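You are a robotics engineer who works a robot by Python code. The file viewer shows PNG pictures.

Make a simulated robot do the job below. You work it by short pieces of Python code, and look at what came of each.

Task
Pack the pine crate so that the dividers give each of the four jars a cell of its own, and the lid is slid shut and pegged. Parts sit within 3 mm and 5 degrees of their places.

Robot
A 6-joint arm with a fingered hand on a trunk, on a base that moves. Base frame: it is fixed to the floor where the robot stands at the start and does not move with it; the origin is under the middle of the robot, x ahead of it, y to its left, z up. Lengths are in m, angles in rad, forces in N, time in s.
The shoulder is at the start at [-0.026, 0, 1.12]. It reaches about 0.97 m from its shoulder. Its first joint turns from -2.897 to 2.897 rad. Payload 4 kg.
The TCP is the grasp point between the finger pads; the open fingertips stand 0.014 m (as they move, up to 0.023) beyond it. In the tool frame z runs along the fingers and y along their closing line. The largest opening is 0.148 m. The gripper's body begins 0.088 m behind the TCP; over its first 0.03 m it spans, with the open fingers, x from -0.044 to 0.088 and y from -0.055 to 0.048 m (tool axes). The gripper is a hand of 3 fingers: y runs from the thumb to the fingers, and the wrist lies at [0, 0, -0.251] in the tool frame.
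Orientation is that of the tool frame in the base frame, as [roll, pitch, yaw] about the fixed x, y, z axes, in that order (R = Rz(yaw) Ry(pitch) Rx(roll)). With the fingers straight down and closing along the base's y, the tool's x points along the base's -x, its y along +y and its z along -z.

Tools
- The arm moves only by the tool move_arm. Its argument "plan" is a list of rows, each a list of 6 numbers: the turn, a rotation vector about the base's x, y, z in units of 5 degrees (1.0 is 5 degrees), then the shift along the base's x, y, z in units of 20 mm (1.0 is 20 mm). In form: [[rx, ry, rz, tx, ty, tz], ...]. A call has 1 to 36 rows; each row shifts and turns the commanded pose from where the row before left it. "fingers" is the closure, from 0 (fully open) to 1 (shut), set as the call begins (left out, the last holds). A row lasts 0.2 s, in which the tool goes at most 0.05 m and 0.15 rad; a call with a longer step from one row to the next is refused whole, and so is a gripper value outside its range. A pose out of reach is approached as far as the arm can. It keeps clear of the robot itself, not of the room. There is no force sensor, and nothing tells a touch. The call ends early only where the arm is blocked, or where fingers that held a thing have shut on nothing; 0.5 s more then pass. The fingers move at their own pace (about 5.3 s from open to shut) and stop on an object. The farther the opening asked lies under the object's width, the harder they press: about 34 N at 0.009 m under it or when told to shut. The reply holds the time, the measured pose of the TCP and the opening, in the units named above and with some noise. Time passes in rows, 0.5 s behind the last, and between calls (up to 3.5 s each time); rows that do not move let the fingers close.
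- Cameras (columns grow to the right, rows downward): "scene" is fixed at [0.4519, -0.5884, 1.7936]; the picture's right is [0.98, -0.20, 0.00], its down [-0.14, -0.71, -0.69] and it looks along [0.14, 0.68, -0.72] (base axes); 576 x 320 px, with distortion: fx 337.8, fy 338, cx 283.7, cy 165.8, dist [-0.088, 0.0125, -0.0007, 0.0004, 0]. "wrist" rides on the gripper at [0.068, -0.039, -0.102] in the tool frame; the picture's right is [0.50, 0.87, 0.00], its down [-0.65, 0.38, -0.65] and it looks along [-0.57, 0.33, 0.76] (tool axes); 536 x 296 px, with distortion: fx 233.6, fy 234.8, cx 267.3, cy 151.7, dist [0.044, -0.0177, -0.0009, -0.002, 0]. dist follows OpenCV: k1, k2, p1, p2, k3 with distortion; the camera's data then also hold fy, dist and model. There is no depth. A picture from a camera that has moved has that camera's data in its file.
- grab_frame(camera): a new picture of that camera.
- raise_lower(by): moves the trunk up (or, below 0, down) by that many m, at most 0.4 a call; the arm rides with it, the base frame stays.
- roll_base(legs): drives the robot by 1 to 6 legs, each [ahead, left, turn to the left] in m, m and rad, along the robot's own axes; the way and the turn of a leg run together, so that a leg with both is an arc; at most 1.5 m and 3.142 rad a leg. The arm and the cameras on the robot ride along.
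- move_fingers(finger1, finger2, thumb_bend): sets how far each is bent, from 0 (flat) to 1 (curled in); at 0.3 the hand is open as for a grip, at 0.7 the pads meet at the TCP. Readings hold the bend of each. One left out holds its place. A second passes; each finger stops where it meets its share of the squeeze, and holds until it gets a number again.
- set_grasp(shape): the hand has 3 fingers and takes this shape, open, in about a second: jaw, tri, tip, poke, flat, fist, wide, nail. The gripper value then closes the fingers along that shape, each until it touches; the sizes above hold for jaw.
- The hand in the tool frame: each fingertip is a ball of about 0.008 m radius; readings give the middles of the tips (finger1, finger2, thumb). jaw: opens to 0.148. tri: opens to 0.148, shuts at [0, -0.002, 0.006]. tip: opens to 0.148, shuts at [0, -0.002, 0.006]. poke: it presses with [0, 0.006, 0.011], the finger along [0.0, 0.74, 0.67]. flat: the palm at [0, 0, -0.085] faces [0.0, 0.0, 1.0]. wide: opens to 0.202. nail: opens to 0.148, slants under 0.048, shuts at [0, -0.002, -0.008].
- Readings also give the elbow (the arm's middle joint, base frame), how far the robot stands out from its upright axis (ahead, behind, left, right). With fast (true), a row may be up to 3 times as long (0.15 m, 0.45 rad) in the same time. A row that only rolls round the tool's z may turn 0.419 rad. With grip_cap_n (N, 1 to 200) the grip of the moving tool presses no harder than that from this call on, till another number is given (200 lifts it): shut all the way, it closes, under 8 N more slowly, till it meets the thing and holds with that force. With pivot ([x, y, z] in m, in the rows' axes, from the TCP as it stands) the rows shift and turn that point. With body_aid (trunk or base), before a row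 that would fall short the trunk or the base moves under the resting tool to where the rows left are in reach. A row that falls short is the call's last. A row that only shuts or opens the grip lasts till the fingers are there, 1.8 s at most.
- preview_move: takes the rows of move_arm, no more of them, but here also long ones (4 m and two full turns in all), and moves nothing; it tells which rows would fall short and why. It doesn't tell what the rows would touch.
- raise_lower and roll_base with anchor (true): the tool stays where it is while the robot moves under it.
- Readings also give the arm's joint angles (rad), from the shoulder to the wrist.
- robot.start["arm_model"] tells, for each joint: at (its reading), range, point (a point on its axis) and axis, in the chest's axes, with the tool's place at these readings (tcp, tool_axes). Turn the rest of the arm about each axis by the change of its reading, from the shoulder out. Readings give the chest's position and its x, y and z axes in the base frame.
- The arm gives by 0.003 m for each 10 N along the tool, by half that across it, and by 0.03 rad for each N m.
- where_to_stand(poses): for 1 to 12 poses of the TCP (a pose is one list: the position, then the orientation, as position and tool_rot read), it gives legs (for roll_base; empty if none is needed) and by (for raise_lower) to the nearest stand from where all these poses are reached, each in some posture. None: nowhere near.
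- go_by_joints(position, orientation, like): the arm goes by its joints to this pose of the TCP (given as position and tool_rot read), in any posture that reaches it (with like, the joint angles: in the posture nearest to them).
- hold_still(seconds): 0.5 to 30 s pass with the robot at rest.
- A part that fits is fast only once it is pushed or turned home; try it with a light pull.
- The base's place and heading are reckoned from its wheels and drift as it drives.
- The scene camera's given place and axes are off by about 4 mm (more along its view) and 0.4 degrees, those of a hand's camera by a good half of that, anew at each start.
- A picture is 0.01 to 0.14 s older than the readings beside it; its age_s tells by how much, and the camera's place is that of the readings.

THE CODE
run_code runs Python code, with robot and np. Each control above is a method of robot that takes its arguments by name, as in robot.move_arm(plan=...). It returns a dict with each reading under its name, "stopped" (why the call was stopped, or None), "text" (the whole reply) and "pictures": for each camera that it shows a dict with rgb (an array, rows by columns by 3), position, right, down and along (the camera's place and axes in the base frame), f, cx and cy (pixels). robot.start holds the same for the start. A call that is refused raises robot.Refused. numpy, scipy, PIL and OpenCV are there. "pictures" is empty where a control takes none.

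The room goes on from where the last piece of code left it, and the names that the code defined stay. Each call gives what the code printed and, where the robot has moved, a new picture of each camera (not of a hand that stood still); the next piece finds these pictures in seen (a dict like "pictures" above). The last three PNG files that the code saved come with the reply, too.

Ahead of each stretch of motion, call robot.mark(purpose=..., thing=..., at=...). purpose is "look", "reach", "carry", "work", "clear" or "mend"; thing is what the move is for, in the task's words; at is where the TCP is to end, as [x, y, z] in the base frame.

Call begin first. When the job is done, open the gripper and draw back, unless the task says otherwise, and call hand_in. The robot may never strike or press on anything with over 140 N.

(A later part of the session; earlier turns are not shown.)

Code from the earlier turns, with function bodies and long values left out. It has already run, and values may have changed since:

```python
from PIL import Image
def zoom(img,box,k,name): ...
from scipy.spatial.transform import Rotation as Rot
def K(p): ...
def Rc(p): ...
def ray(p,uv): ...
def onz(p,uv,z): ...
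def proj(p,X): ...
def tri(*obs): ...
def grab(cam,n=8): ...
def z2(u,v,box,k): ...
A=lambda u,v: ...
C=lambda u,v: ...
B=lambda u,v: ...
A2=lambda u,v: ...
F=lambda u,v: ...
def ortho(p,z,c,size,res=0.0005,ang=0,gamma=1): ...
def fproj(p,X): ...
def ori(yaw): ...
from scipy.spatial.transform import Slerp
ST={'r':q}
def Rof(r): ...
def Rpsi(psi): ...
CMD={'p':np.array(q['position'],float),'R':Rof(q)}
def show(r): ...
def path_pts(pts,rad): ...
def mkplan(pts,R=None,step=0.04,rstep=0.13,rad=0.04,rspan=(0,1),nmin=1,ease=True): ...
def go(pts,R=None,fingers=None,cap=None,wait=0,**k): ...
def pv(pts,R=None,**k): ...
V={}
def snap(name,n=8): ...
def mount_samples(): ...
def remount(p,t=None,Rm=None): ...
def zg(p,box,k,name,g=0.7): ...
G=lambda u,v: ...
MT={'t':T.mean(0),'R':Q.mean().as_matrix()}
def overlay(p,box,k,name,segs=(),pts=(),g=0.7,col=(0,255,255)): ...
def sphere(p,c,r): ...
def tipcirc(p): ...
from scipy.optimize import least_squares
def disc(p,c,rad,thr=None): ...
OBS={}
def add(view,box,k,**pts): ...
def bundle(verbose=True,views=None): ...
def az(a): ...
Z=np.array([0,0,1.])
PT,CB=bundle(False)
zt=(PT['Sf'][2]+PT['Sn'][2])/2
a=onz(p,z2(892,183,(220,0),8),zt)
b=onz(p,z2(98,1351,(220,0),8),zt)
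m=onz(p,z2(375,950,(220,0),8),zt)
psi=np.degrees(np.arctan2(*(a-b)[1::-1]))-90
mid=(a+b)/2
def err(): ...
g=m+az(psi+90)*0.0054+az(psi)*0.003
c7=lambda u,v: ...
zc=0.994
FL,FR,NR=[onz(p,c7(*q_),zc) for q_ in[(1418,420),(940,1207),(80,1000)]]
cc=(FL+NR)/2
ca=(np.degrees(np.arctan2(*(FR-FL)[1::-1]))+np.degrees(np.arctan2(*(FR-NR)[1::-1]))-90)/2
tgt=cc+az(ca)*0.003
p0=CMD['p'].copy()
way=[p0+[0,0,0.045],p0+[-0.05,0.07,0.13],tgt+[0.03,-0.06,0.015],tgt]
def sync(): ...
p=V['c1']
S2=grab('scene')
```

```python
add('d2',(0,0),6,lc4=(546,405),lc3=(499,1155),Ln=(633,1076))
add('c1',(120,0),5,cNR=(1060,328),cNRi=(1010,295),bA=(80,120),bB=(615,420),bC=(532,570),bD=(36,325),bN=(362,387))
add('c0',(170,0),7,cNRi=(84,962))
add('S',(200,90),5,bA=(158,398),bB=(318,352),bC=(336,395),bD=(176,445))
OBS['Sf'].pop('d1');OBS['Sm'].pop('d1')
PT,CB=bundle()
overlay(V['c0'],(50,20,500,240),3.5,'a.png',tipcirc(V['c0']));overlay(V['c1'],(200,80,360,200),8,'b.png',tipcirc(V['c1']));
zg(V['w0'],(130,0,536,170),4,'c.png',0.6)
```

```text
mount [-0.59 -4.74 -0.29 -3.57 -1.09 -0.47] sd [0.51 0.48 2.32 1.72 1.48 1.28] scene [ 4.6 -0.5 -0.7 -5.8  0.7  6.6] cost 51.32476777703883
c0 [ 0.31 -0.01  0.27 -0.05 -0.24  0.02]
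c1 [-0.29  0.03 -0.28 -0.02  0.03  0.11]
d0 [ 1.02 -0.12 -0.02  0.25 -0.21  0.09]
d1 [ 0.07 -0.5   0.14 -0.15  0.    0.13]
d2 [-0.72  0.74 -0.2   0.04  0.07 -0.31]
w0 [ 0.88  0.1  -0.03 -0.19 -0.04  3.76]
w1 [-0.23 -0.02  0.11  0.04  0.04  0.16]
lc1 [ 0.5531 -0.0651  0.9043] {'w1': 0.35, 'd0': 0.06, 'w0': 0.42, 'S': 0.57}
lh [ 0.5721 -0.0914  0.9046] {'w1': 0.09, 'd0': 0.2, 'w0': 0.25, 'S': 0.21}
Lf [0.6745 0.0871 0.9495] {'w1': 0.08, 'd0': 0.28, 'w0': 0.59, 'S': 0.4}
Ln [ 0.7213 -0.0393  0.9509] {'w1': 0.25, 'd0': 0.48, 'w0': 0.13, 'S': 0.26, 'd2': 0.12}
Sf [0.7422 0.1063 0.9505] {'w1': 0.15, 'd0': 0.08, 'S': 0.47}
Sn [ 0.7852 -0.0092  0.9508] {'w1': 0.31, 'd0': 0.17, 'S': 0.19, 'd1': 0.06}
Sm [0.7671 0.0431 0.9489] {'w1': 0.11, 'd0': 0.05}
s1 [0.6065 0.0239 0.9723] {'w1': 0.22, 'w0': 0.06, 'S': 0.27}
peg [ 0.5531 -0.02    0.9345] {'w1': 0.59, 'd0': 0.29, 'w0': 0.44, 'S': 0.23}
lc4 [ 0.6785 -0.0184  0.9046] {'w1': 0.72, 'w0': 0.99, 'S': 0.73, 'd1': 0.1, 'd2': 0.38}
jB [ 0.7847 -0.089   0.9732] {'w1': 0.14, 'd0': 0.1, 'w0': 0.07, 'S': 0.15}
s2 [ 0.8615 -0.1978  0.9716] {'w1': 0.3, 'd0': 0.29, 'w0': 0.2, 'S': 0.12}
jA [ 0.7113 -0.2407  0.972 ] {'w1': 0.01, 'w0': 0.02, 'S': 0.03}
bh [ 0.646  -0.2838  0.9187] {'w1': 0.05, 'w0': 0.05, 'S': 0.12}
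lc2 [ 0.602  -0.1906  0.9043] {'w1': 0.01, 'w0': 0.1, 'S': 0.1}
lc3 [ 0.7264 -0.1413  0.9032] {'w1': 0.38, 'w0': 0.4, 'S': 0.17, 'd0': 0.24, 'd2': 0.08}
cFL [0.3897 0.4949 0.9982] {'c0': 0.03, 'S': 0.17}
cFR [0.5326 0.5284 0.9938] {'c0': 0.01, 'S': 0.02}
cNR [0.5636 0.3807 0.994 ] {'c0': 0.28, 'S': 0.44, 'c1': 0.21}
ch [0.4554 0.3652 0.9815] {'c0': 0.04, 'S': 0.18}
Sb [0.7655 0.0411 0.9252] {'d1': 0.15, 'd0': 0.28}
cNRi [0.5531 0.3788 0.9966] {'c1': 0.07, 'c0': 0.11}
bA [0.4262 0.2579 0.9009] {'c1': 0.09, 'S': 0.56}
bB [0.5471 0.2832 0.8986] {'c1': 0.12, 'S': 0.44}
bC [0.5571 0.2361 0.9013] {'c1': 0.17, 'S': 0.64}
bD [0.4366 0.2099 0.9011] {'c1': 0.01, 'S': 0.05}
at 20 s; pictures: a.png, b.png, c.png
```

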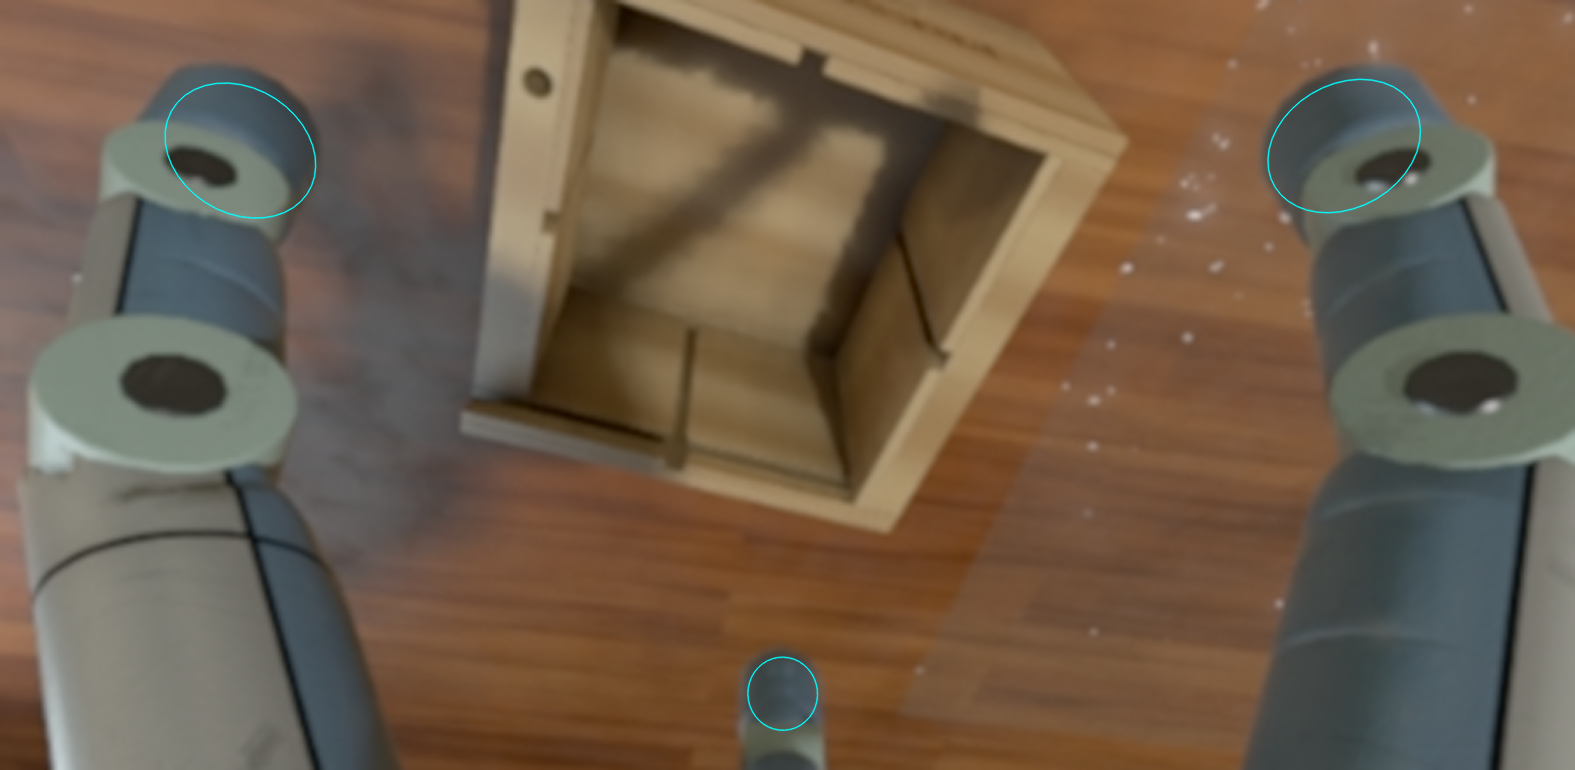

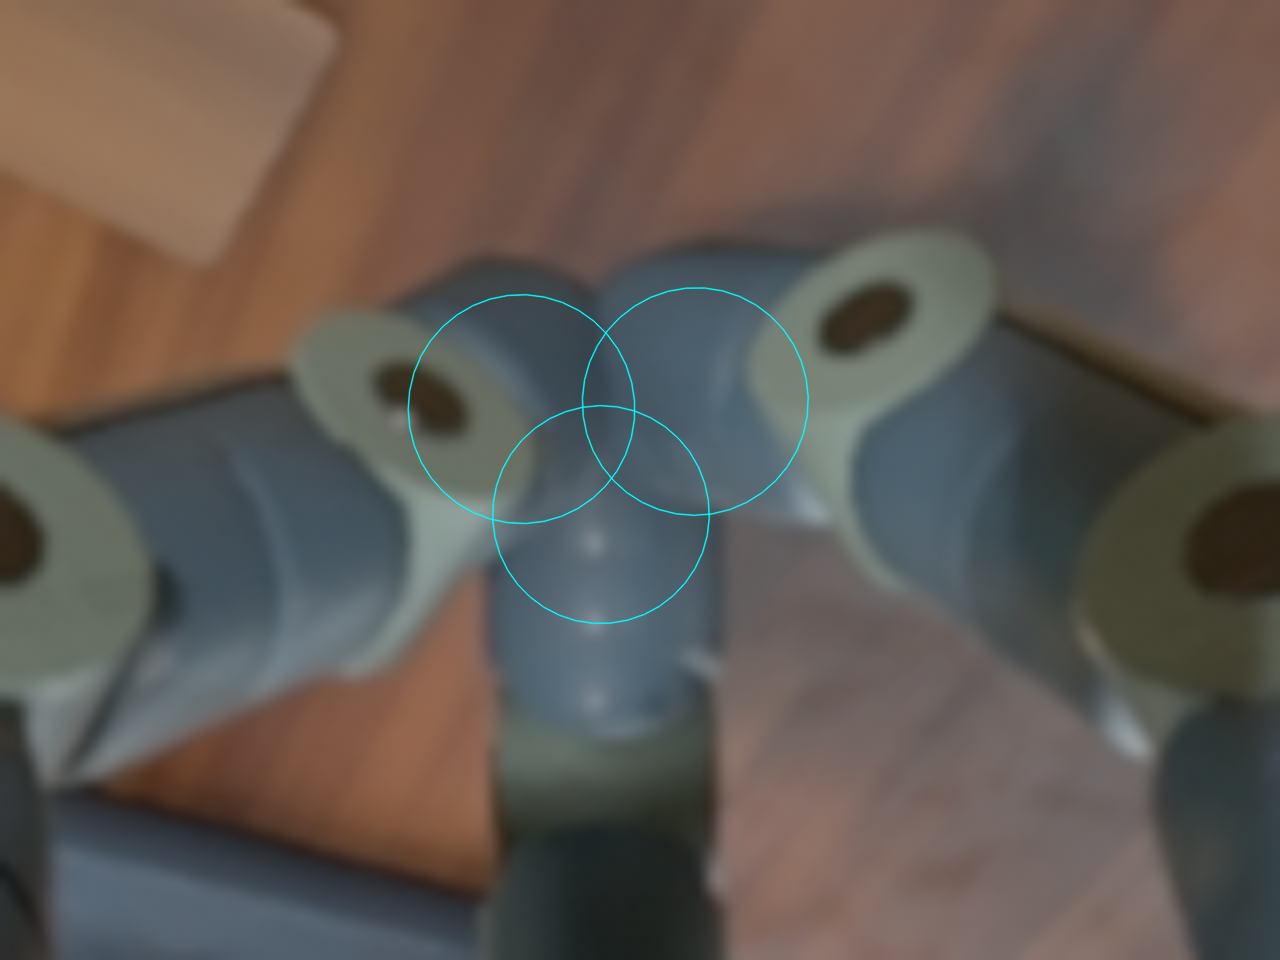

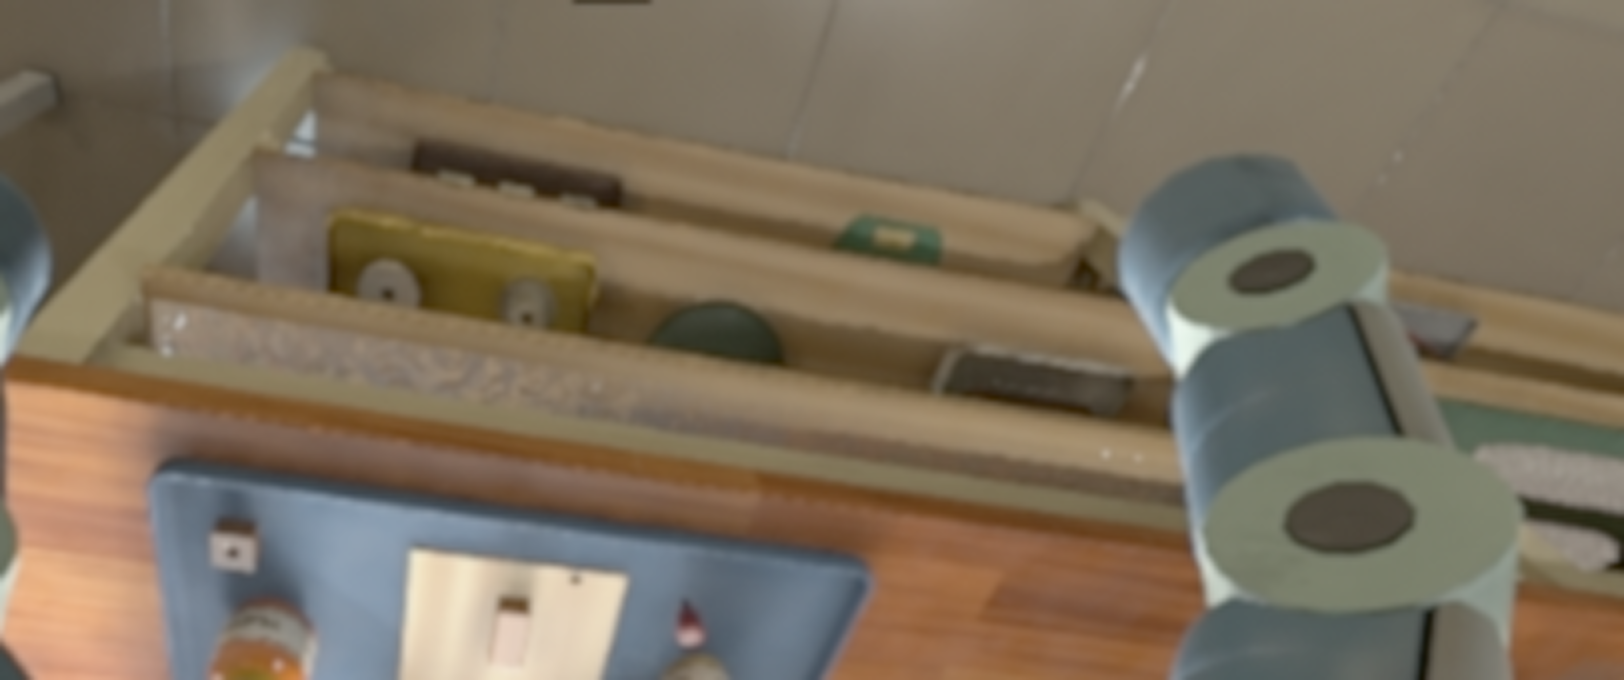

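```python
MT['t']=MT['t']+[0,0,-0.0015]
for p in V.values(): remount(p)
def toolcam(p):
    q_=dict(p);q_['tcp']=np.zeros(3);q_['R']=np.eye(3);return remount(q_)
TC=toolcam(V['c1'])
def fj(uv,f,off=0.0095):
    e={'t':np.array([0,-1,0.]),'1':np.array([.866,.5,0])}[f];nn={'t':np.array([1,0,0.]),'1':np.array([.5,-.866,0])}[f]
    o,d=ray(TC,uv);X=o+d*(off-o@nn)/(d@nn);return np.array([X@e,X[2]]).round(4)
for n,cs in(('c0',[(107,68),(99,130),(448,68),(467,129)]),('d0',[(175.5,97.5),(101.5,129.5),(394,86.3),(454,129.4)]),('d1',[(211.5,112.5),(141,132.5),(353.5,100.5),(414,133)]),('d2',[(246.5,127.5),(185.5,142.5),(311.5,120),(364,146)]),('c1',[(252,129.5),(195.5,145.5),(308,119.5),(357.5,147)])):
    print(n,'thumb tip',V[n]['tips'][2],'dip',fj(cs[0],'t'),'pip',fj(cs[1],'t',.0105),' f1 dip',fj(cs[2],'1'),'pip',fj(cs[3],'1',.0105))
AM=robot.start['arm_model']
def fk(q,chest):
    Rt=np.eye(3);tt=np.zeros(3);pts=[]
    for i in range(7):
        pt=np.array(AM['point'][i]);ax=np.array(AM['axis'][i]);pts.append(Rt@pt+tt)
        Ri=Rot.from_rotvec(ax*(q[i]-AM['at'][i])).as_matrix();tt=Rt@(pt-Ri@pt)+tt;Rt=Rt@Ri
    cp,cR=chest
    return cp+cR@(Rt@np.array(AM['tcp'])+tt),cR@Rt@np.array(AM['tool_axes']).T,cp+np.array(pts)@cR.T
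def chest_of(r,shift=(0,0,0)): return np.array(r['chest position'])+shift,np.array(r['chest axes']).T
def ik(p,R,q0,chest):
    idx=[0,1,3,4,5,6]
    def f(x):
        q=np.zeros(7);q[idx]=x;a,b,_=fk(q,chest);return np.r_[(a-p)*5,(Rot.from_matrix(b)*R.inv()).as_rotvec()]
    s=least_squares(f,np.array(q0)[idx]);q=np.zeros(7);q[idx]=s.x;return q,np.abs(s.fun).max()
r=ST['r'];print(fk(r['joint angles'],chest_of(r))[:2],r['position'])
p=V['c1'];ZC=0.899
e1=onz(p,(74,5),ZC);e2=onz(p,(93,235),ZC);print(e1,e2,np.degrees(np.arctan2(*(e1-e2)[1::-1])))
N=az(20.6);TT=az(110.6);print(e1@N,e2@N)
def Rzy(z,y): return Rot.from_matrix(np.array([np.cross(y,z),y,z]).T)
RH=Rzy(N,-Z)
for lat in(0.09,0.13):
  for sh in[(0,0,0),(0.04,-0.14,0),(0.06,-0.2,0),(-0.05,-0.2,0),(-0.3,-0.1,0)]:
    ch=chest_of(r,sh);pt=N*0.42+TT*lat+Z*0.902;q=np.array(r['joint angles']);q[6]-=np.pi
    q,e=ik(pt+[0,0,.15],Rpsi(200.6),q,ch)
    for f in np.linspace(0,1,10):
        q,e=ik(pt+[0,0,.15*(1-f)],Slerp([0,1],Rot.concatenate([Rpsi(200.6),RH]))(f),q,ch)
    print(lat,sh,q.round(2),round(e,4),'elbow',fk(q,ch)[2][3],'wrist',fk(q,ch)[2][5])
print(robot.where_to_stand(poses=[list(N*0.42+TT*0.1+Z*0.902)+list(RH.as_euler('xyz')),list(N*0.38+TT*0.1+Z*0.902)+list(RH.as_euler('xyz')),[0.475,0.438,1.05]+list(Rpsi(192).as_euler('xyz'))])['text'])
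```

```text
c0 thumb tip [-0.0004 -0.082   0.0056] dip [ 0.0779 -0.0179] pip [ 0.0658 -0.0488]  f1 dip [ 0.0773 -0.0168] pip [ 0.0659 -0.0484]
d0 thumb tip [ 0.0006 -0.0499  0.0055] dip [ 0.0537 -0.0167] pip [ 0.0654 -0.0483]  f1 dip [ 0.0599 -0.0132] pip [ 0.0635 -0.0469]
d1 thumb tip [-0.0002 -0.0292  0.0058] dip [ 0.0386 -0.0156] pip [ 0.0567 -0.0437]  f1 dip [ 0.0441 -0.0103] pip [ 0.0547 -0.0426]
d2 thumb tip [-0.0002 -0.0089  0.0053] dip [ 0.0218 -0.0148] pip [ 0.0437 -0.0405]  f1 dip [ 0.0242 -0.0104] pip [ 0.0398 -0.04  ]
c1 thumb tip [ 0.     -0.0069  0.0059] dip [ 0.019  -0.0144] pip [ 0.0403 -0.04  ]  f1 dip [ 0.0227 -0.0088] pip [ 0.0377 -0.0393]
(array([0.5405, 0.3396, 1.0724]), array([[-0.236 ,  0.9717,  0.0051],
       [ 0.9718,  0.236 , -0.0007],
       [-0.0018,  0.0048, -1.    ]])) [0.5396, 0.3403, 1.0725]
[0.3757 0.2301 0.899 ] [ 0.5374 -0.2109  0.899 ] 110.1372674345161
0.43259926280231753 0.42880604933707306
0.09 (0, 0, 0) [-1.36  1.34  0.    2.62 -1.88  2.07  0.73] 0.0 elbow [0.2092 0.3662 1.1563] wrist [0.1268 0.1438 0.902 ]
0.09 (0.04, -0.14, 0) [-1.6   1.15  0.    2.32 -1.84  1.8   0.27] 0.0 elbow [0.171  0.2179 1.2388] wrist [0.1268 0.1438 0.902 ]
0.09 (0.06, -0.2, 0) [-1.65  1.14  0.    2.15 -1.83  1.74  0.09] 0.0 elbow [0.1736 0.1551 1.2464] wrist [0.1268 0.1438 0.902 ]
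0.09 (-0.05, -0.2, 0) [-1.34  1.09  0.    2.15 -2.15  1.76  0.04] 0.0 elbow [0.1741 0.1417 1.2465] wrist [0.1268 0.1438 0.902 ]
0.09 (-0.3, -0.1, 0) [-0.64  1.01  0.    2.04 -2.87  1.61 -0.07] 0.0 elbow [0.1182 0.1024 1.2471] wrist [0.1268 0.1438 0.902 ]
0.13 (0, 0, 0) [-1.48  1.27  0.    2.55 -1.85  1.95  0.61] 0.0 elbow [0.1694 0.3682 1.1896] wrist [0.1127 0.1813 0.902 ]
0.13 (0.04, -0.14, 0) [-1.64  1.14  0.    2.21 -1.83  1.76  0.15] 0.0 elbow [0.1578 0.2157 1.2451] wrist [0.1127 0.1813 0.902 ]
0.13 (0.06, -0.2, 0) [-1.68  1.14  0.    2.03 -1.82  1.71 -0.02] 0.0 elbow [0.1633 0.1551 1.245 ] wrist [0.1127 0.1813 0.902 ]
0.13 (-0.05, -0.2, 0) [-1.4   1.1   0.    2.05 -2.1   1.7  -0.04] 0.0 elbow [0.1544 0.1471 1.2455] wrist [0.1127 0.1813 0.902 ]
0.13 (-0.3, -0.1, 0) [-0.73  1.03  0.    1.99 -2.78  1.58 -0.09] 0.0 elbow [0.0998 0.1276 1.2453] wrist [0.1127 0.1813 0.902 ]
legs: [[-0.15, 0.3, 0.0], [0.0, 0.0, -0.262]]
by: 0.0
at 20 s; pictures: scene, wrist
```

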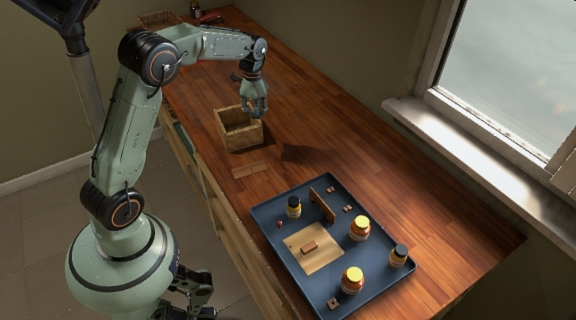

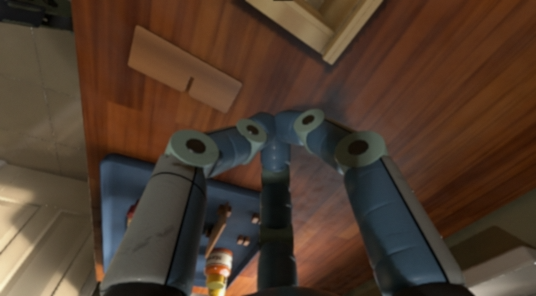

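```python
N=az(20.15);TT=az(110.15);DE=(e1@N+e2@N)/2;print(DE)
ps=lambda p,R:[float(x) for x in list(p)+list(R.as_euler('xyz'))]
for lat in(0.08,0.1,0.13,0.16,0.2,0.25,0.3):
    print(lat,robot.where_to_stand(poses=[ps(N*(DE-0.016)+TT*lat+Z*0.902,RH),ps(N*(DE-0.05)+TT*lat+Z*0.902,RH)])['text'].replace('\n',' '))
def pvl(poses):
    p=CMD['p'].copy();R=CMD['R'];rows=[]
    for a,b in poses:
        rows.append(list(np.degrees((b*R.inv()).as_rotvec())/5)+list((np.array(a)-p)/.02));p=np.array(a,float);R=b
    print(robot.preview_move(plan=[[float(x) for x in r_] for r_ in rows])['text'].split('fingertips')[0])
for lat in(0.2,0.225,0.25,0.28):
    pt=N*(DE-0.016)+TT*lat+Z*0.902
    pvl([(pt+Z*0.05,Rpsi(20)),(pt+Z*0.08,Rpsi(110)),(pt+Z*0.08-N*0.04,Rpsi(200.15)),(pt-N*0.04,RH),(pt,RH)])
for z in(0.87,0.96,1.06): pvl([([0.95,0,z],Rpsi(20))])
```

```text
0.4318804112945213
0.08 legs: [[-0.075, -0.15, 0.0]] by: 0.0
0.1 legs: [[-0.075, -0.075, 0.0]] by: 0.0
0.13 legs: [[-0.075, -0.075, 0.0]] by: 0.0
0.16 legs: [[-0.075, -0.075, 0.0]] by: 0.0
0.2 legs: [[-0.075, 0.0, 0.0]] by: 0.0
0.25 legs: [[-0.075, 0.0, 0.0]] by: -0.1
0.3 legs: [[-0.15, 0.0, 0.0]] by: 0.0
would fall short: row 3, 4, 5 (row 3: the arm would meet the robot's body; short by 0.023 m and 0.925 rad; no clear posture reaches the last pose from here; it does with the base -0.1 m ahead and 0.0 to the left; with body_aid the robot looks for a place from which the rows are in reach)

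would fall short: row 3, 4, 5 (row 3: the arm would meet the robot's body; short by 0.023 m and 0.873 rad; no clear posture reaches the last pose from here; it does with the base -0.071 m ahead and 0.071 to the left; with body_aid the robot looks for a place from which the rows are in reach)

would fall short: row 3, 4, 5 (row 3: the arm would meet the robot's body; short by 0.019 m and 0.75 rad; no clear posture reaches the last pose from here; it does with the base -0.071 m ahead and 0.071 to the left; with body_aid the robot looks for a place from which the rows are in reach)

would fall short: row 3, 4, 5 (row 3: the arm would meet the robot's body; short by 0.015 m and 0.611 rad; no clear posture reaches the last pose from here; it does with the base -0.071 m ahead and 0.071 to the left; with body_aid the robot looks for a place from which the rows are in reach)

would fall short: row 1 (row 1: the arm is stretched; short by 0.148 m and 0.035 rad; no clear posture reaches the last pose from here; it does with the base 0.2 m ahead and 0.0 to the left; with body_aid the robot looks for a place from which the rows are in reach)

would fall short: row 1 (row 1: the arm is stretched; short by 0.154 m and 0.035 rad; no clear posture reaches the last pose from here; it does with the base 0.2 m ahead and 0.0 to the left; with body_aid the robot looks for a place from which the rows are in reach)

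would fall short: row 1 (row 1: the arm is stretched; short by 0.174 m and 0.035 rad; no clear posture reaches the last pose from here; it does with the base 0.2 m ahead and 0.0 to the left; with body_aid the robot looks for a place from which the rows are in reach)
at 20 s; pictures: scene, wrist
```

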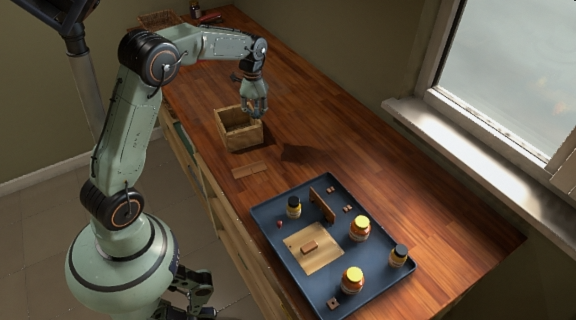

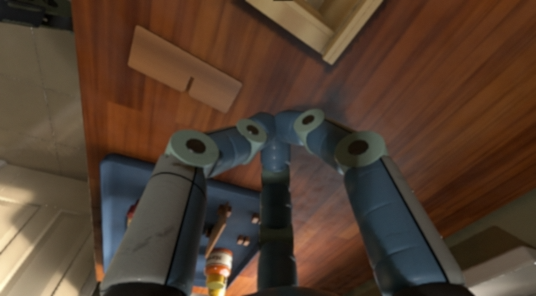

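```python
pt=N*(DE-0.016)+TT*0.2+Z*0.902
for psi in(20,110,150,200):
    for dn in(0,0.04,0.1):
        print(psi,dn,end=' ');pvl([([0.5,0.33,1.07],Rpsi((psi+14)/2)),([0.48,0.33,1.07],Rpsi(psi)),(pt+Z*0.08-N*dn,Rpsi(psi))])
# stands emulated by shifting the poses
for sh in[(0.04,-0.14),(0,-0.12),(0,-0.15),(0.02,-0.18),(0.06,-0.2),(-0.04,-0.1),(-0.075,-0.075)]:
  o=np.array([sh[0],sh[1],0])
  for lat in(0.09,0.12):
    print(sh,lat,robot.where_to_stand(poses=[ps(N*(DE-0.016)+TT*lat+Z*0.902-o,RH),ps(N*(DE-0.045)+TT*lat+Z*0.902-o,RH)])['text'].replace('\n',' '))
```

```text
20 0 every row is in reach

20 0.04 would fall short: row 3 (row 3: the arm would meet the robot's body; short by 0.032 m and 0.0 rad; the last pose is in reach with the trunk moved by -0.05 m; with body_aid the robot looks for a place from which the rows are in reach)

20 0.1 would fall short: row 3 (row 3: the arm would meet the robot's body; short by 0.079 m and 0.0 rad; the last pose is in reach with the trunk moved by -0.05 m; with body_aid the robot looks for a place from which the rows are in reach)

110 0 every row is in reach

110 0.04 would fall short: row 3 (row 3: the arm would meet the robot's body; short by 0.037 m and 0.0 rad; the last pose is in reach with the trunk moved by -0.05 m; with body_aid the robot looks for a place from which the rows are in reach)

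110 0.1 would fall short: row 3 (row 3: the arm would meet the robot's body; short by 0.081 m and 0.0 rad; the last pose is in reach with the trunk moved by -0.05 m; with body_aid the robot looks for a place from which the rows are in reach)

150 0 every row is in reach

150 0.04 would fall short: row 3 (row 3: the arm would meet the robot's body; short by 0.031 m and 0.0 rad; the last pose is in reach with the trunk moved by -0.05 m; with body_aid the robot looks for a place from which the rows are in reach)

150 0.1 would fall short: row 3 (row 3: the arm would meet the robot's body; short by 0.078 m and 0.0 rad; the last pose is in reach with the trunk moved by -0.05 m; with body_aid the robot looks for a place from which the rows are in reach)

200 0 every row is in reach

200 0.04 would fall short: row 3 (row 3: the arm would meet the robot's body; short by 0.034 m and 0.0 rad; the last pose is in reach with the trunk moved by -0.05 m; with body_aid the robot looks for a place from which the rows are in reach)

200 0.1 would fall short: row 3 (row 3: the arm would meet the robot's body; short by 0.076 m and 0.0 rad; the last pose is in reach with the trunk moved by -0.05 m; with body_aid the robot looks for a place from which the rows are in reach)

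(0.04, -0.14) 0.09 legs: [[-0.075, 0.0, 0.0]] by: 0.0
(0.04, -0.14) 0.12 legs: [[-0.075, 0.0, 0.0]] by: 0.0
(0, -0.12) 0.09 legs: [[-0.075, 0.0, 0.0]] by: 0.0
(0, -0.12) 0.12 legs: [[-0.075, 0.0, 0.0]] by: 0.0
(0, -0.15) 0.09 legs: [[-0.075, 0.0, 0.0]] by: 0.0
(0, -0.15) 0.12 legs: [[-0.075, 0.0, 0.0]] by: 0.0
(0.02, -0.18) 0.09 legs: [[-0.075, 0.0, 0.0]] by: 0.0
(0.02, -0.18) 0.12 legs: [[-0.075, 0.0, 0.0]] by: 0.0
(0.06, -0.2) 0.09 legs: [[0.0, 0.0, 0.262]] by: 0.0
(0.06, -0.2) 0.12 legs: [[0.0, 0.0, 0.262]] by: 0.0
(-0.04, -0.1) 0.09 legs: [] by: 0.0
(-0.04, -0.1) 0.12 legs: [] by: 0.0
(-0.075, -0.075) 0.09 legs: [[0.0, -0.075, 0.0]] by: 0.0
(-0.075, -0.075) 0.12 legs: [] by: 0.0
at 20 s; pictures: scene, wrist
```

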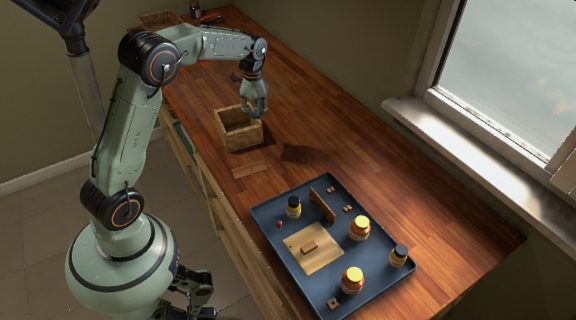

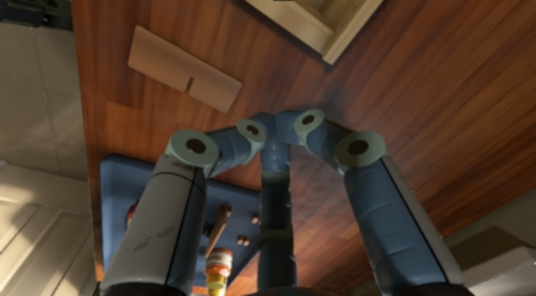

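```python
def emu(stand):
    x,y,h=ST['r']['robot x, y, heading'];Rr=Rot.from_euler('z',h-stand[2])
    return lambda p,R:(Rr.apply(np.array(p)-[stand[0],stand[1],0])+[x,y,0],Rr*R)
def inreach(stand,poses):
    f=emu(stand);out=[]
    for p_,R_ in poses:
        t=robot.where_to_stand(poses=[ps(*f(p_,R_))])['text'].replace('\n',' ');out.append('ok' if t=='legs: [] by: 0.0' else t)
    return out
cc=np.array([0.4767,0.4378,0.996])
for st in[(0.19,-0.14,0.35),(0.17,-0.14,0.35),(0.15,-0.13,0.35),(0.15,-0.1,0.35),(0.2,-0.17,0.35),(0.11,-0.1,0.0),(0.13,-0.11,0.2)]:
    lat=0.11;pt=N*(DE-0.016)+TT*lat+Z*0.902
    print(st,inreach(st,[(pt,RH),(pt-N*.035,RH),(cc+Z*0.055,Rpsi(192))]))
    f=emu(st)
    seq=[([0.49,0.25,0.98],Rpsi(100)),(pt+N*.02+Z*0.012,Rpsi(20)),(pt+Z*0.05,Rpsi(20)),(pt+Z*0.08,Rpsi(110)),(pt+Z*0.08-N*0.01,Rpsi(200.15)),(pt-N*0.035,RH),(pt,RH),(pt+Z*0.05,RH),(pt+Z*0.15+N*.05,Rpsi(195)),(cc+Z*0.055,Rpsi(192))]
    pvl([f(*s_) for s_ in seq])
```

```text
(0.19, -0.14, 0.35) ['ok', 'ok', 'legs: [[-0.075, 0.225, 0.0]] by: 0.0']
every row is in reach

(0.17, -0.14, 0.35) ['ok', 'ok', 'legs: [[-0.075, 0.225, 0.0]] by: 0.0']
every row is in reach

(0.15, -0.13, 0.35) ['ok', 'ok', 'legs: [[-0.075, 0.225, 0.0]] by: 0.0']
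every row is in reach

(0.15, -0.1, 0.35) ['ok', 'ok', 'legs: [[-0.075, 0.225, 0.0]] by: 0.0']
would fall short: row 6 (row 6: joint 3 at its end (1 is at the shoulder); short by 0.036 m and 0.681 rad; another posture of the arm reaches the last pose; with body_aid the robot looks for a place from which the rows are in reach)

(0.2, -0.17, 0.35) ['ok', 'ok', 'legs: [[-0.075, 0.225, 0.0]] by: 0.0']
every row is in reach

(0.11, -0.1, 0.0) ['ok', 'legs: [[-0.075, 0.0, 0.0]] by: 0.0', 'legs: [[-0.075, 0.225, 0.0]] by: 0.0']
would fall short: row 6, 9, 10 (row 6: joint 3 at its end (1 is at the shoulder); short by 0.038 m and 0.716 rad; another posture of the arm reaches the last pose; with body_aid the robot looks for a place from which the rows are in reach)

(0.13, -0.11, 0.2) ['ok', 'ok', 'legs: [[-0.075, 0.225, 0.0]] by: 0.0']
every row is in reach
at 20 s; pictures: scene, wrist
```

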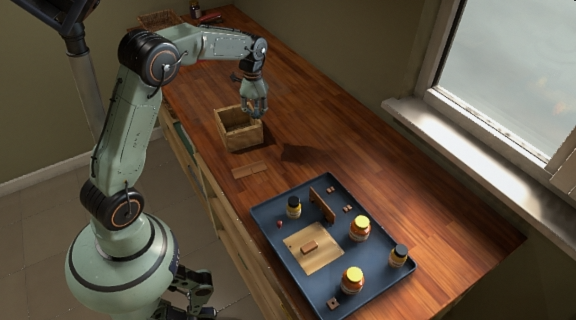

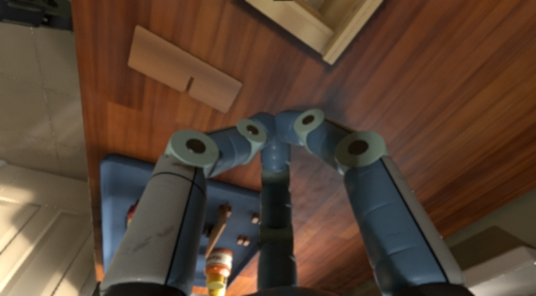

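```python
p=V['c1'];c5=lambda u,v:z2(u,v,(120,0),5)
bA,bB,bC,bD=[onz(p,c5(*q_),0.903) for q_ in[(80,120),(615,420),(532,570),(36,325)]]
bc=(bA+bB+bC+bD)/4;bang=np.degrees(np.arctan2(*(bB+bC-bA-bD)[1::-1]));print(bc,bang,np.linalg.norm(bB-bA),np.linalg.norm(bB-bC))
robot.mark(purpose='mend',thing='fallen divider',at=[bc[0],bc[1],0.915])
r=robot.roll_base(legs=[[0.016,-0.147,0.348]]);ST['r']=r;sync();print(r['text'])
tgt=bc+az(bang+90)*0.011-az(bang)*0.008;tgt[2]=0.96
pv([tgt],Rpsi(bang+90))
go([tgt],Rpsi(bang+90),fingers=0.38,cap=4,step=0.02,rstep=0.12)
p=remount(snap('m0'));overlay(p,(100,0,440,230),4,'a.png',[[bA,bB],[bB,bC],[bC,bD],[bD,bA]]+tipcirc(p));
```

```text
[0.4919 0.2471 0.903 ] 12.234332992221502 0.12299909380499019 0.049481093497467744
time: 22.3
position: [0.4416, 0.3092, 1.0734]
tool_rot: [3.139, -0.002, 2.157]
grip_width: 0.0003
shape: jaw
bend: [0.7, 0.7, 0.7]
fingertips: [[0.0078, 0.0032, 0.0064], [-0.0057, 0.0028, 0.0058], [0.0003, -0.0082, 0.0059]]
joint angles: [-0.724, 0.37, 0.0, 1.536, -0.101, 1.131, 0.527]
elbow: [0.2936, 0.0127, 1.4353]
trunk travel left (down, up): [-0.27, 0.047]
robot x, y, heading: [0.1917, -0.1415, 0.351]
stands out: [0.444, 0.281, 0.421, 0.26]
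chest position: [0.1417, -0.1612, 1.1232]
chest axes: [[0.9302, 0.3404, -0.1372], [-0.3436, 0.9391, -0.0001], [0.1288, 0.0472, 0.9905]]
every row is in reach
fingertips at the last pose, as now bent (base frame): [[0.475, 0.257, 0.952], [0.488, 0.26, 0.953], [0.484, 0.248, 0.953]]
t 25.2 stop None pos [0.4822, 0.2542, 0.9584] err mm [ 0.5 -1.9 -1.6] psi 102.52 rot err deg [ 0.11 -0.09  0.29] 
  w 0.0916 bend [0.45, 0.45, 0.45] tips [[0.0471, 0.0272, 0.0062], [-0.0475, 0.0267, 0.0059], [0.0003, -0.0537, 0.0063]] q [-0.581, 0.45, 0.0, 1.752, -0.103, 0.824, -0.791]
at 25 s; pictures: scene, wrist, a.png
```

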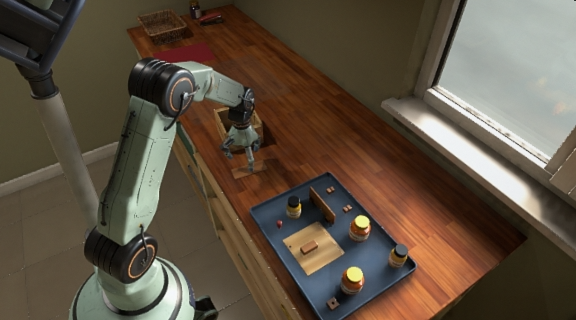

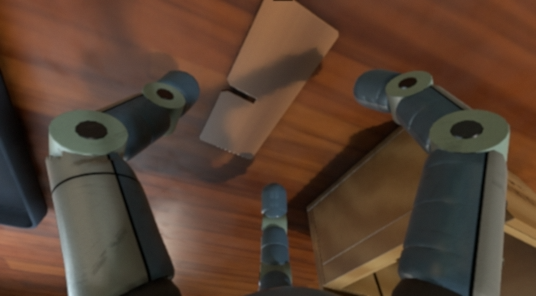

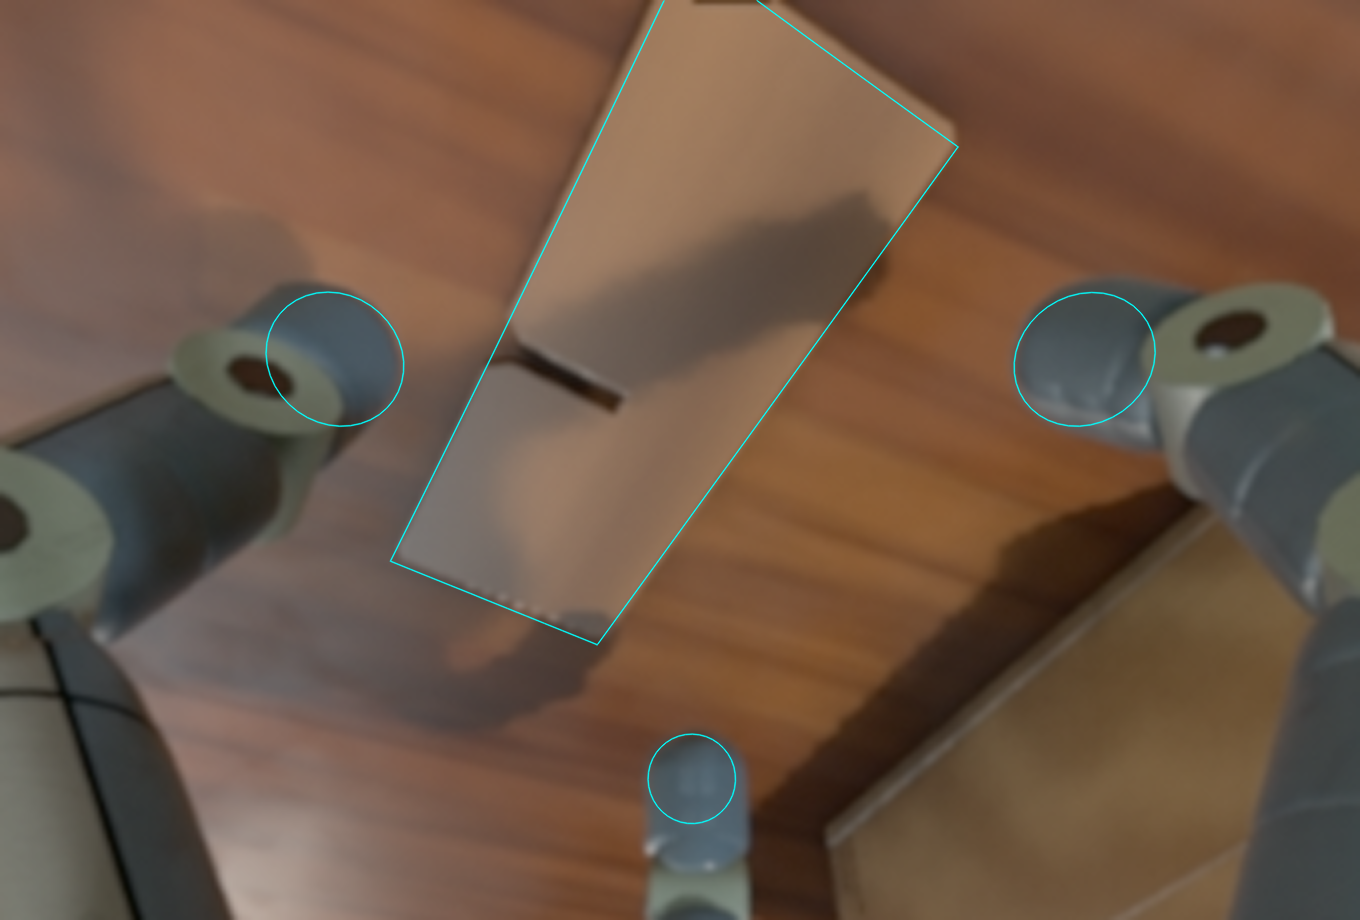

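```python
from scipy.ndimage import map_coordinates
def edge_meas(p,X,T,srch=3.0):
    "subpixel edge near the projections of X (tangent T); returns points, normals, strength"
    uv=fproj(p,X);t=fproj(p,X+T*1e-4)-uv;t/=np.linalg.norm(t,axis=1)[:,None]+1e-12;n=np.c_[-t[:,1],t[:,0]]
    s=np.arange(-srch-.5,srch+.51,0.1);im=np.sqrt(np.clip(p['f32'],0,None))*16
    if '_sp' not in p:
        from scipy.ndimage import spline_filter
        p['_sp']=[spline_filter(p['f32'][...,c].astype(float),3) for c in range(3)]
    pr=0
    for a in(-1,0,1):
        q_=uv[:,None]+n[:,None]*s[None,:,None]+t[:,None]*a
        pr=pr+np.stack([map_coordinates(p['_sp'][c],[q_[...,1],q_[...,0]],order=3,prefilter=False,mode='mirror') for c in range(3)],-1)/3
    g=np.linalg.norm(pr[:,10:]-pr[:,:-10],axis=-1);ss=s[5:-5];i=g.argmax(1);st=g.max(1)
    ok=(i>0)&(i<len(ss)-1)&(uv[:,0]>2)&(uv[:,0]<p['rgb'].shape[1]-3)&(uv[:,1]>3)&(uv[:,1]<p['rgb'].shape[0]-3)
    return uv+n*ss[i][:,None],n,np.where(ok,st,0)
def fit_edges(model,x0,sig,srchs=(4,2.5,1.5,1.5),thr=4,ns=14,verbose=True):
    "model(x) -> list of (view, A, B); x0 start and prior, sig prior sd"
    x0=np.array(x0,float);sig=np.array(sig,float);y=np.zeros(len(x0));w=np.linspace(0,1,ns)[:,None]
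    for sr in srchs:
        M=[edge_meas(p,A+(B-A)*w,np.tile((B-A)/np.linalg.norm(B-A),(ns,1)),sr) for p,A,B in model(x0+y*sig)]
        def f(y,raw=False):
            r=[(((fproj(p,A+(B-A)*w)-m[0])*m[1]).sum(1))[m[2]>thr] for (p,A,B),m in zip(model(x0+y*sig),M)]
            return r if raw else np.concatenate([np.concatenate(r)/0.5,y])
        s=least_squares(f,y,loss='cauchy' if sr<3 else 'soft_l1',f_scale=1.5);y=s.x
    sd=np.sqrt(np.diag(np.linalg.pinv(s.jac.T@s.jac)))*sig
    if verbose: print('edges n/med',[(len(r),round(float(np.median(r)),2) if len(r) else None) for r in f(y,True)],'\nsd',sd)
    return x0+y*sig
def board_model(p):
    def m(x):
        c=np.array([x[0],x[1],x[2]]);u=az(x[3]);v=az(x[3]+90);L,H=x[4]/2,x[5]/2;P=lambda a,b:c+u*a+v*b
        return [(p,P(-L+.004,H),P(L-.004,H)),(p,P(-L+.004,-H),P(-.002,-H)),(p,P(.014,-H),P(L-.004,-H)),(p,P(-L,-H+.004),P(-L,H-.004)),(p,P(L,-H+.004),P(L,H-.004))]
    return m
for n in('c1','m0'):
    xb=fit_edges(board_model(V[n]),[bc[0],bc[1],0.904,bang,.123,.05],[.003,.003,1e-6,2,.003,.003],srchs=(5,3,2,1.5));print(n,xb)
bc=xb[:3];bang=xb[3]
g=bc+az(bang+90)*0.0105-az(bang)*0.006;g[2]=0.9135
go([g-err()*[1,1,0.5]],Rpsi(bang+90),fingers=0.42,step=0.012)
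p=remount(snap('m1'))
```

```text
edges n/med [(14, 0.0), (14, -0.05), (14, 0.0), (14, -0.0), (14, -0.01)] 
sd [0.0001 0.0001 0.     0.1603 0.0002 0.0002]
c1 [ 0.4918  0.2476  0.904  12.5247  0.1224  0.0495]
edges n/med [(14, 0.02), (12, 0.01), (14, 0.11), (9, 0.0), (14, -0.05)] 
sd [0.0001 0.0001 0.     0.0958 0.0002 0.0001]
m0 [ 0.49    0.2462  0.904  12.9268  0.1226  0.0496]
t 26.5 stop None pos [0.4828, 0.2569, 0.9147] err mm [ 1.4 -0.1  0.4] psi 102.93 rot err deg [ 0.14  0.03 -0.  ] 
  w 0.0852 bend [0.47, 0.47, 0.47] tips [[0.0442, 0.0263, 0.0064], [-0.0436, 0.0239, 0.0061], [-0.0002, -0.0509, 0.0058]] q [-0.576, 0.525, 0.0, 1.77, -0.11, 0.733, -0.791]
at 27 s; pictures: scene, wrist
```

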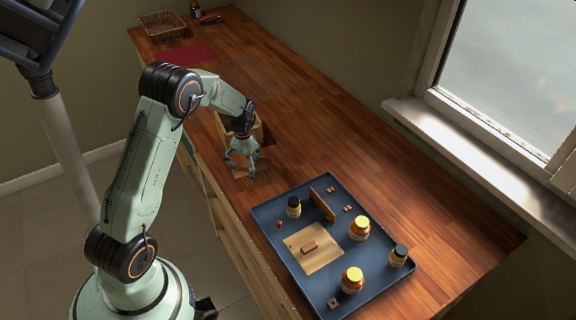

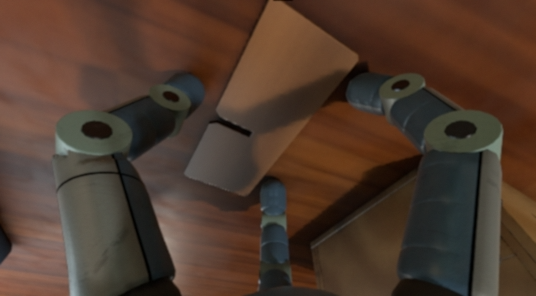

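```python
def m2(x): return board_model(V['m0'])(x[:6])+board_model(V['m1'])(np.r_[x[6:8],x[2:6]])
xb=fit_edges(m2,np.r_[xb,xb[:2]],[.002,.002,.005,1,.005,.003,.002,.002]);print(xb)
go([CMD['p']],fingers=0.60,cap=4,wait=1)
p=remount(snap('m2'));zg(p,(140,0,420,230),5,'a.png')
```

```text
edges n/med [(14, 0.01), (12, 0.01), (14, 0.1), (9, -0.01), (14, -0.1), (14, 0.0), (14, -0.01), (14, -0.01), (13, -0.0), (14, -0.01)] 
sd [0.0003 0.0003 0.0007 0.0563 0.0007 0.0003 0.0004 0.0003]
[ 0.491   0.247   0.9015 12.9367  0.1245  0.0504  0.4914  0.2484]
t 27.8 stop None pos [0.4828, 0.2568, 0.9147] err mm [ 1.4 -0.2  0.4] psi 102.81 rot err deg [ 0.05 -0.05 -0.12] 
  w 0.0579 bend [0.56, 0.56, 0.54] tips [[0.0302, 0.018, 0.0048], [-0.0285, 0.0182, 0.0047], [0.0004, -0.0345, 0.0049]] q [-0.578, 0.525, 0.0, 1.768, -0.113, 0.733, -0.787]
at 28 s; pictures: scene, wrist, a.png
```

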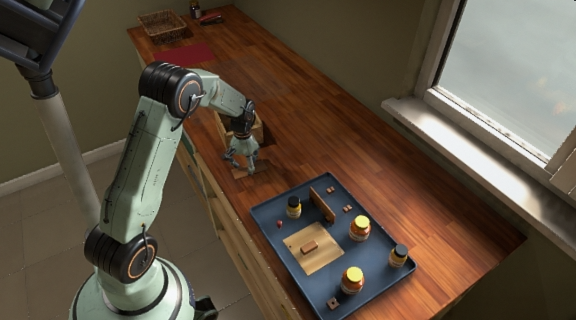

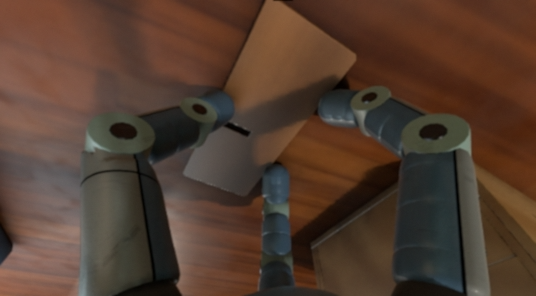

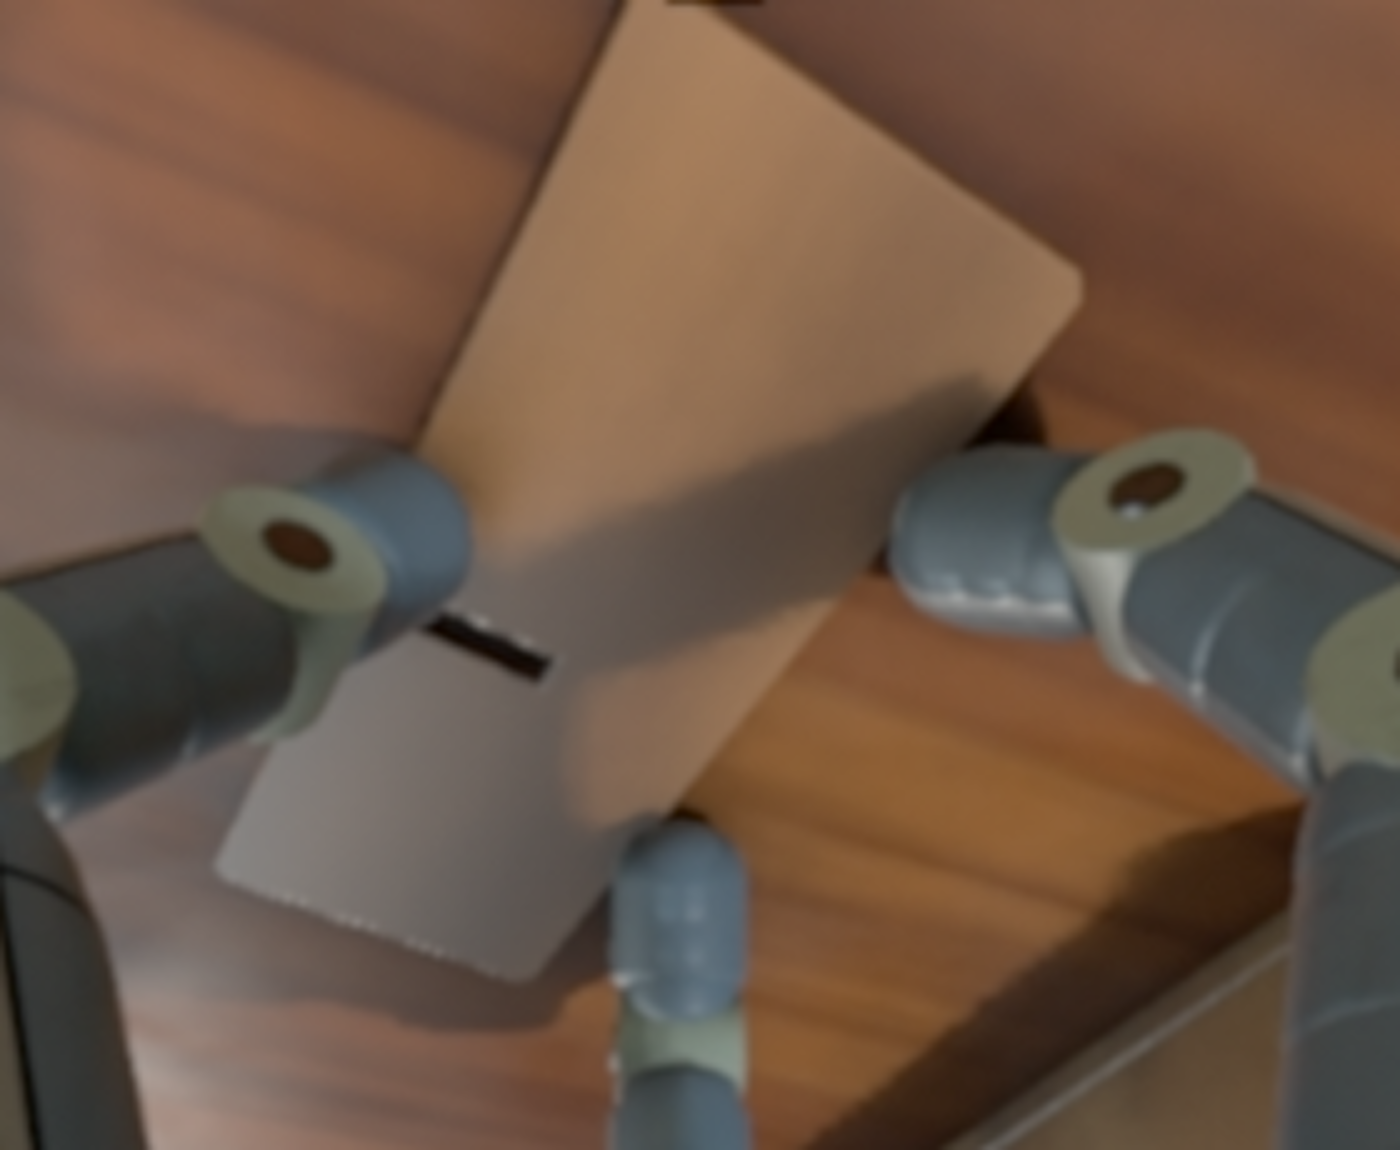

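```python
r=robot.move_arm(plan=[[0]*6,[0]*6,[0,0,0,0,0,-0.075],[0,0,0,0,0,-0.075]],fingers=0.48);CMD['p']=CMD['p']-Z*0.003;ST['r']=r;show(r)
go([CMD['p']],fingers=0.555,wait=0)
p=remount(snap('m3'));zg(p,(140,0,420,230),5,'a.png')
xb=fit_edges(board_model(p),np.r_[xb[6:8],xb[2:6]],[.002,.002,1e-6,1,.005,.003]);print(xb)
```

```text
t 29.7 stop None pos [0.4828, 0.2573, 0.9147] err mm [1.4 0.3 3.4] psi 102.75 rot err deg [-0.02 -0.06 -0.17] 
  w 0.0786 bend [0.49, 0.49, 0.48] tips [[0.0402, 0.0232, 0.0058], [-0.0396, 0.0239, 0.0058], [-0.0001, -0.0482, 0.0063]] q [-0.578, 0.529, 0.0, 1.765, -0.115, 0.737, -0.785]
t 31.4 stop None pos [0.4834, 0.2555, 0.9163] err mm [ 2.  -1.5  5. ] psi 102.70 rot err deg [-0.51 -0.23 -0.23] 
  w 0.0655 bend [0.54, 0.54, 0.51] tips [[0.0333, 0.0186, 0.0047], [-0.0316, 0.0194, 0.0049], [-0.0011, -0.0422, 0.0058]] q [-0.579, 0.529, 0.0, 1.765, -0.124, 0.742, -0.778]
edges n/med [(4, -0.02), (3, 0.05), (0, None), (9, -0.01), (12, -0.05)] 
sd [0.0001 0.0001 0.     0.28   0.0002 0.0003]
[ 0.4907  0.2474  0.9015 16.9102  0.1266  0.0501]
at 31 s; pictures: scene, wrist, a.png
```

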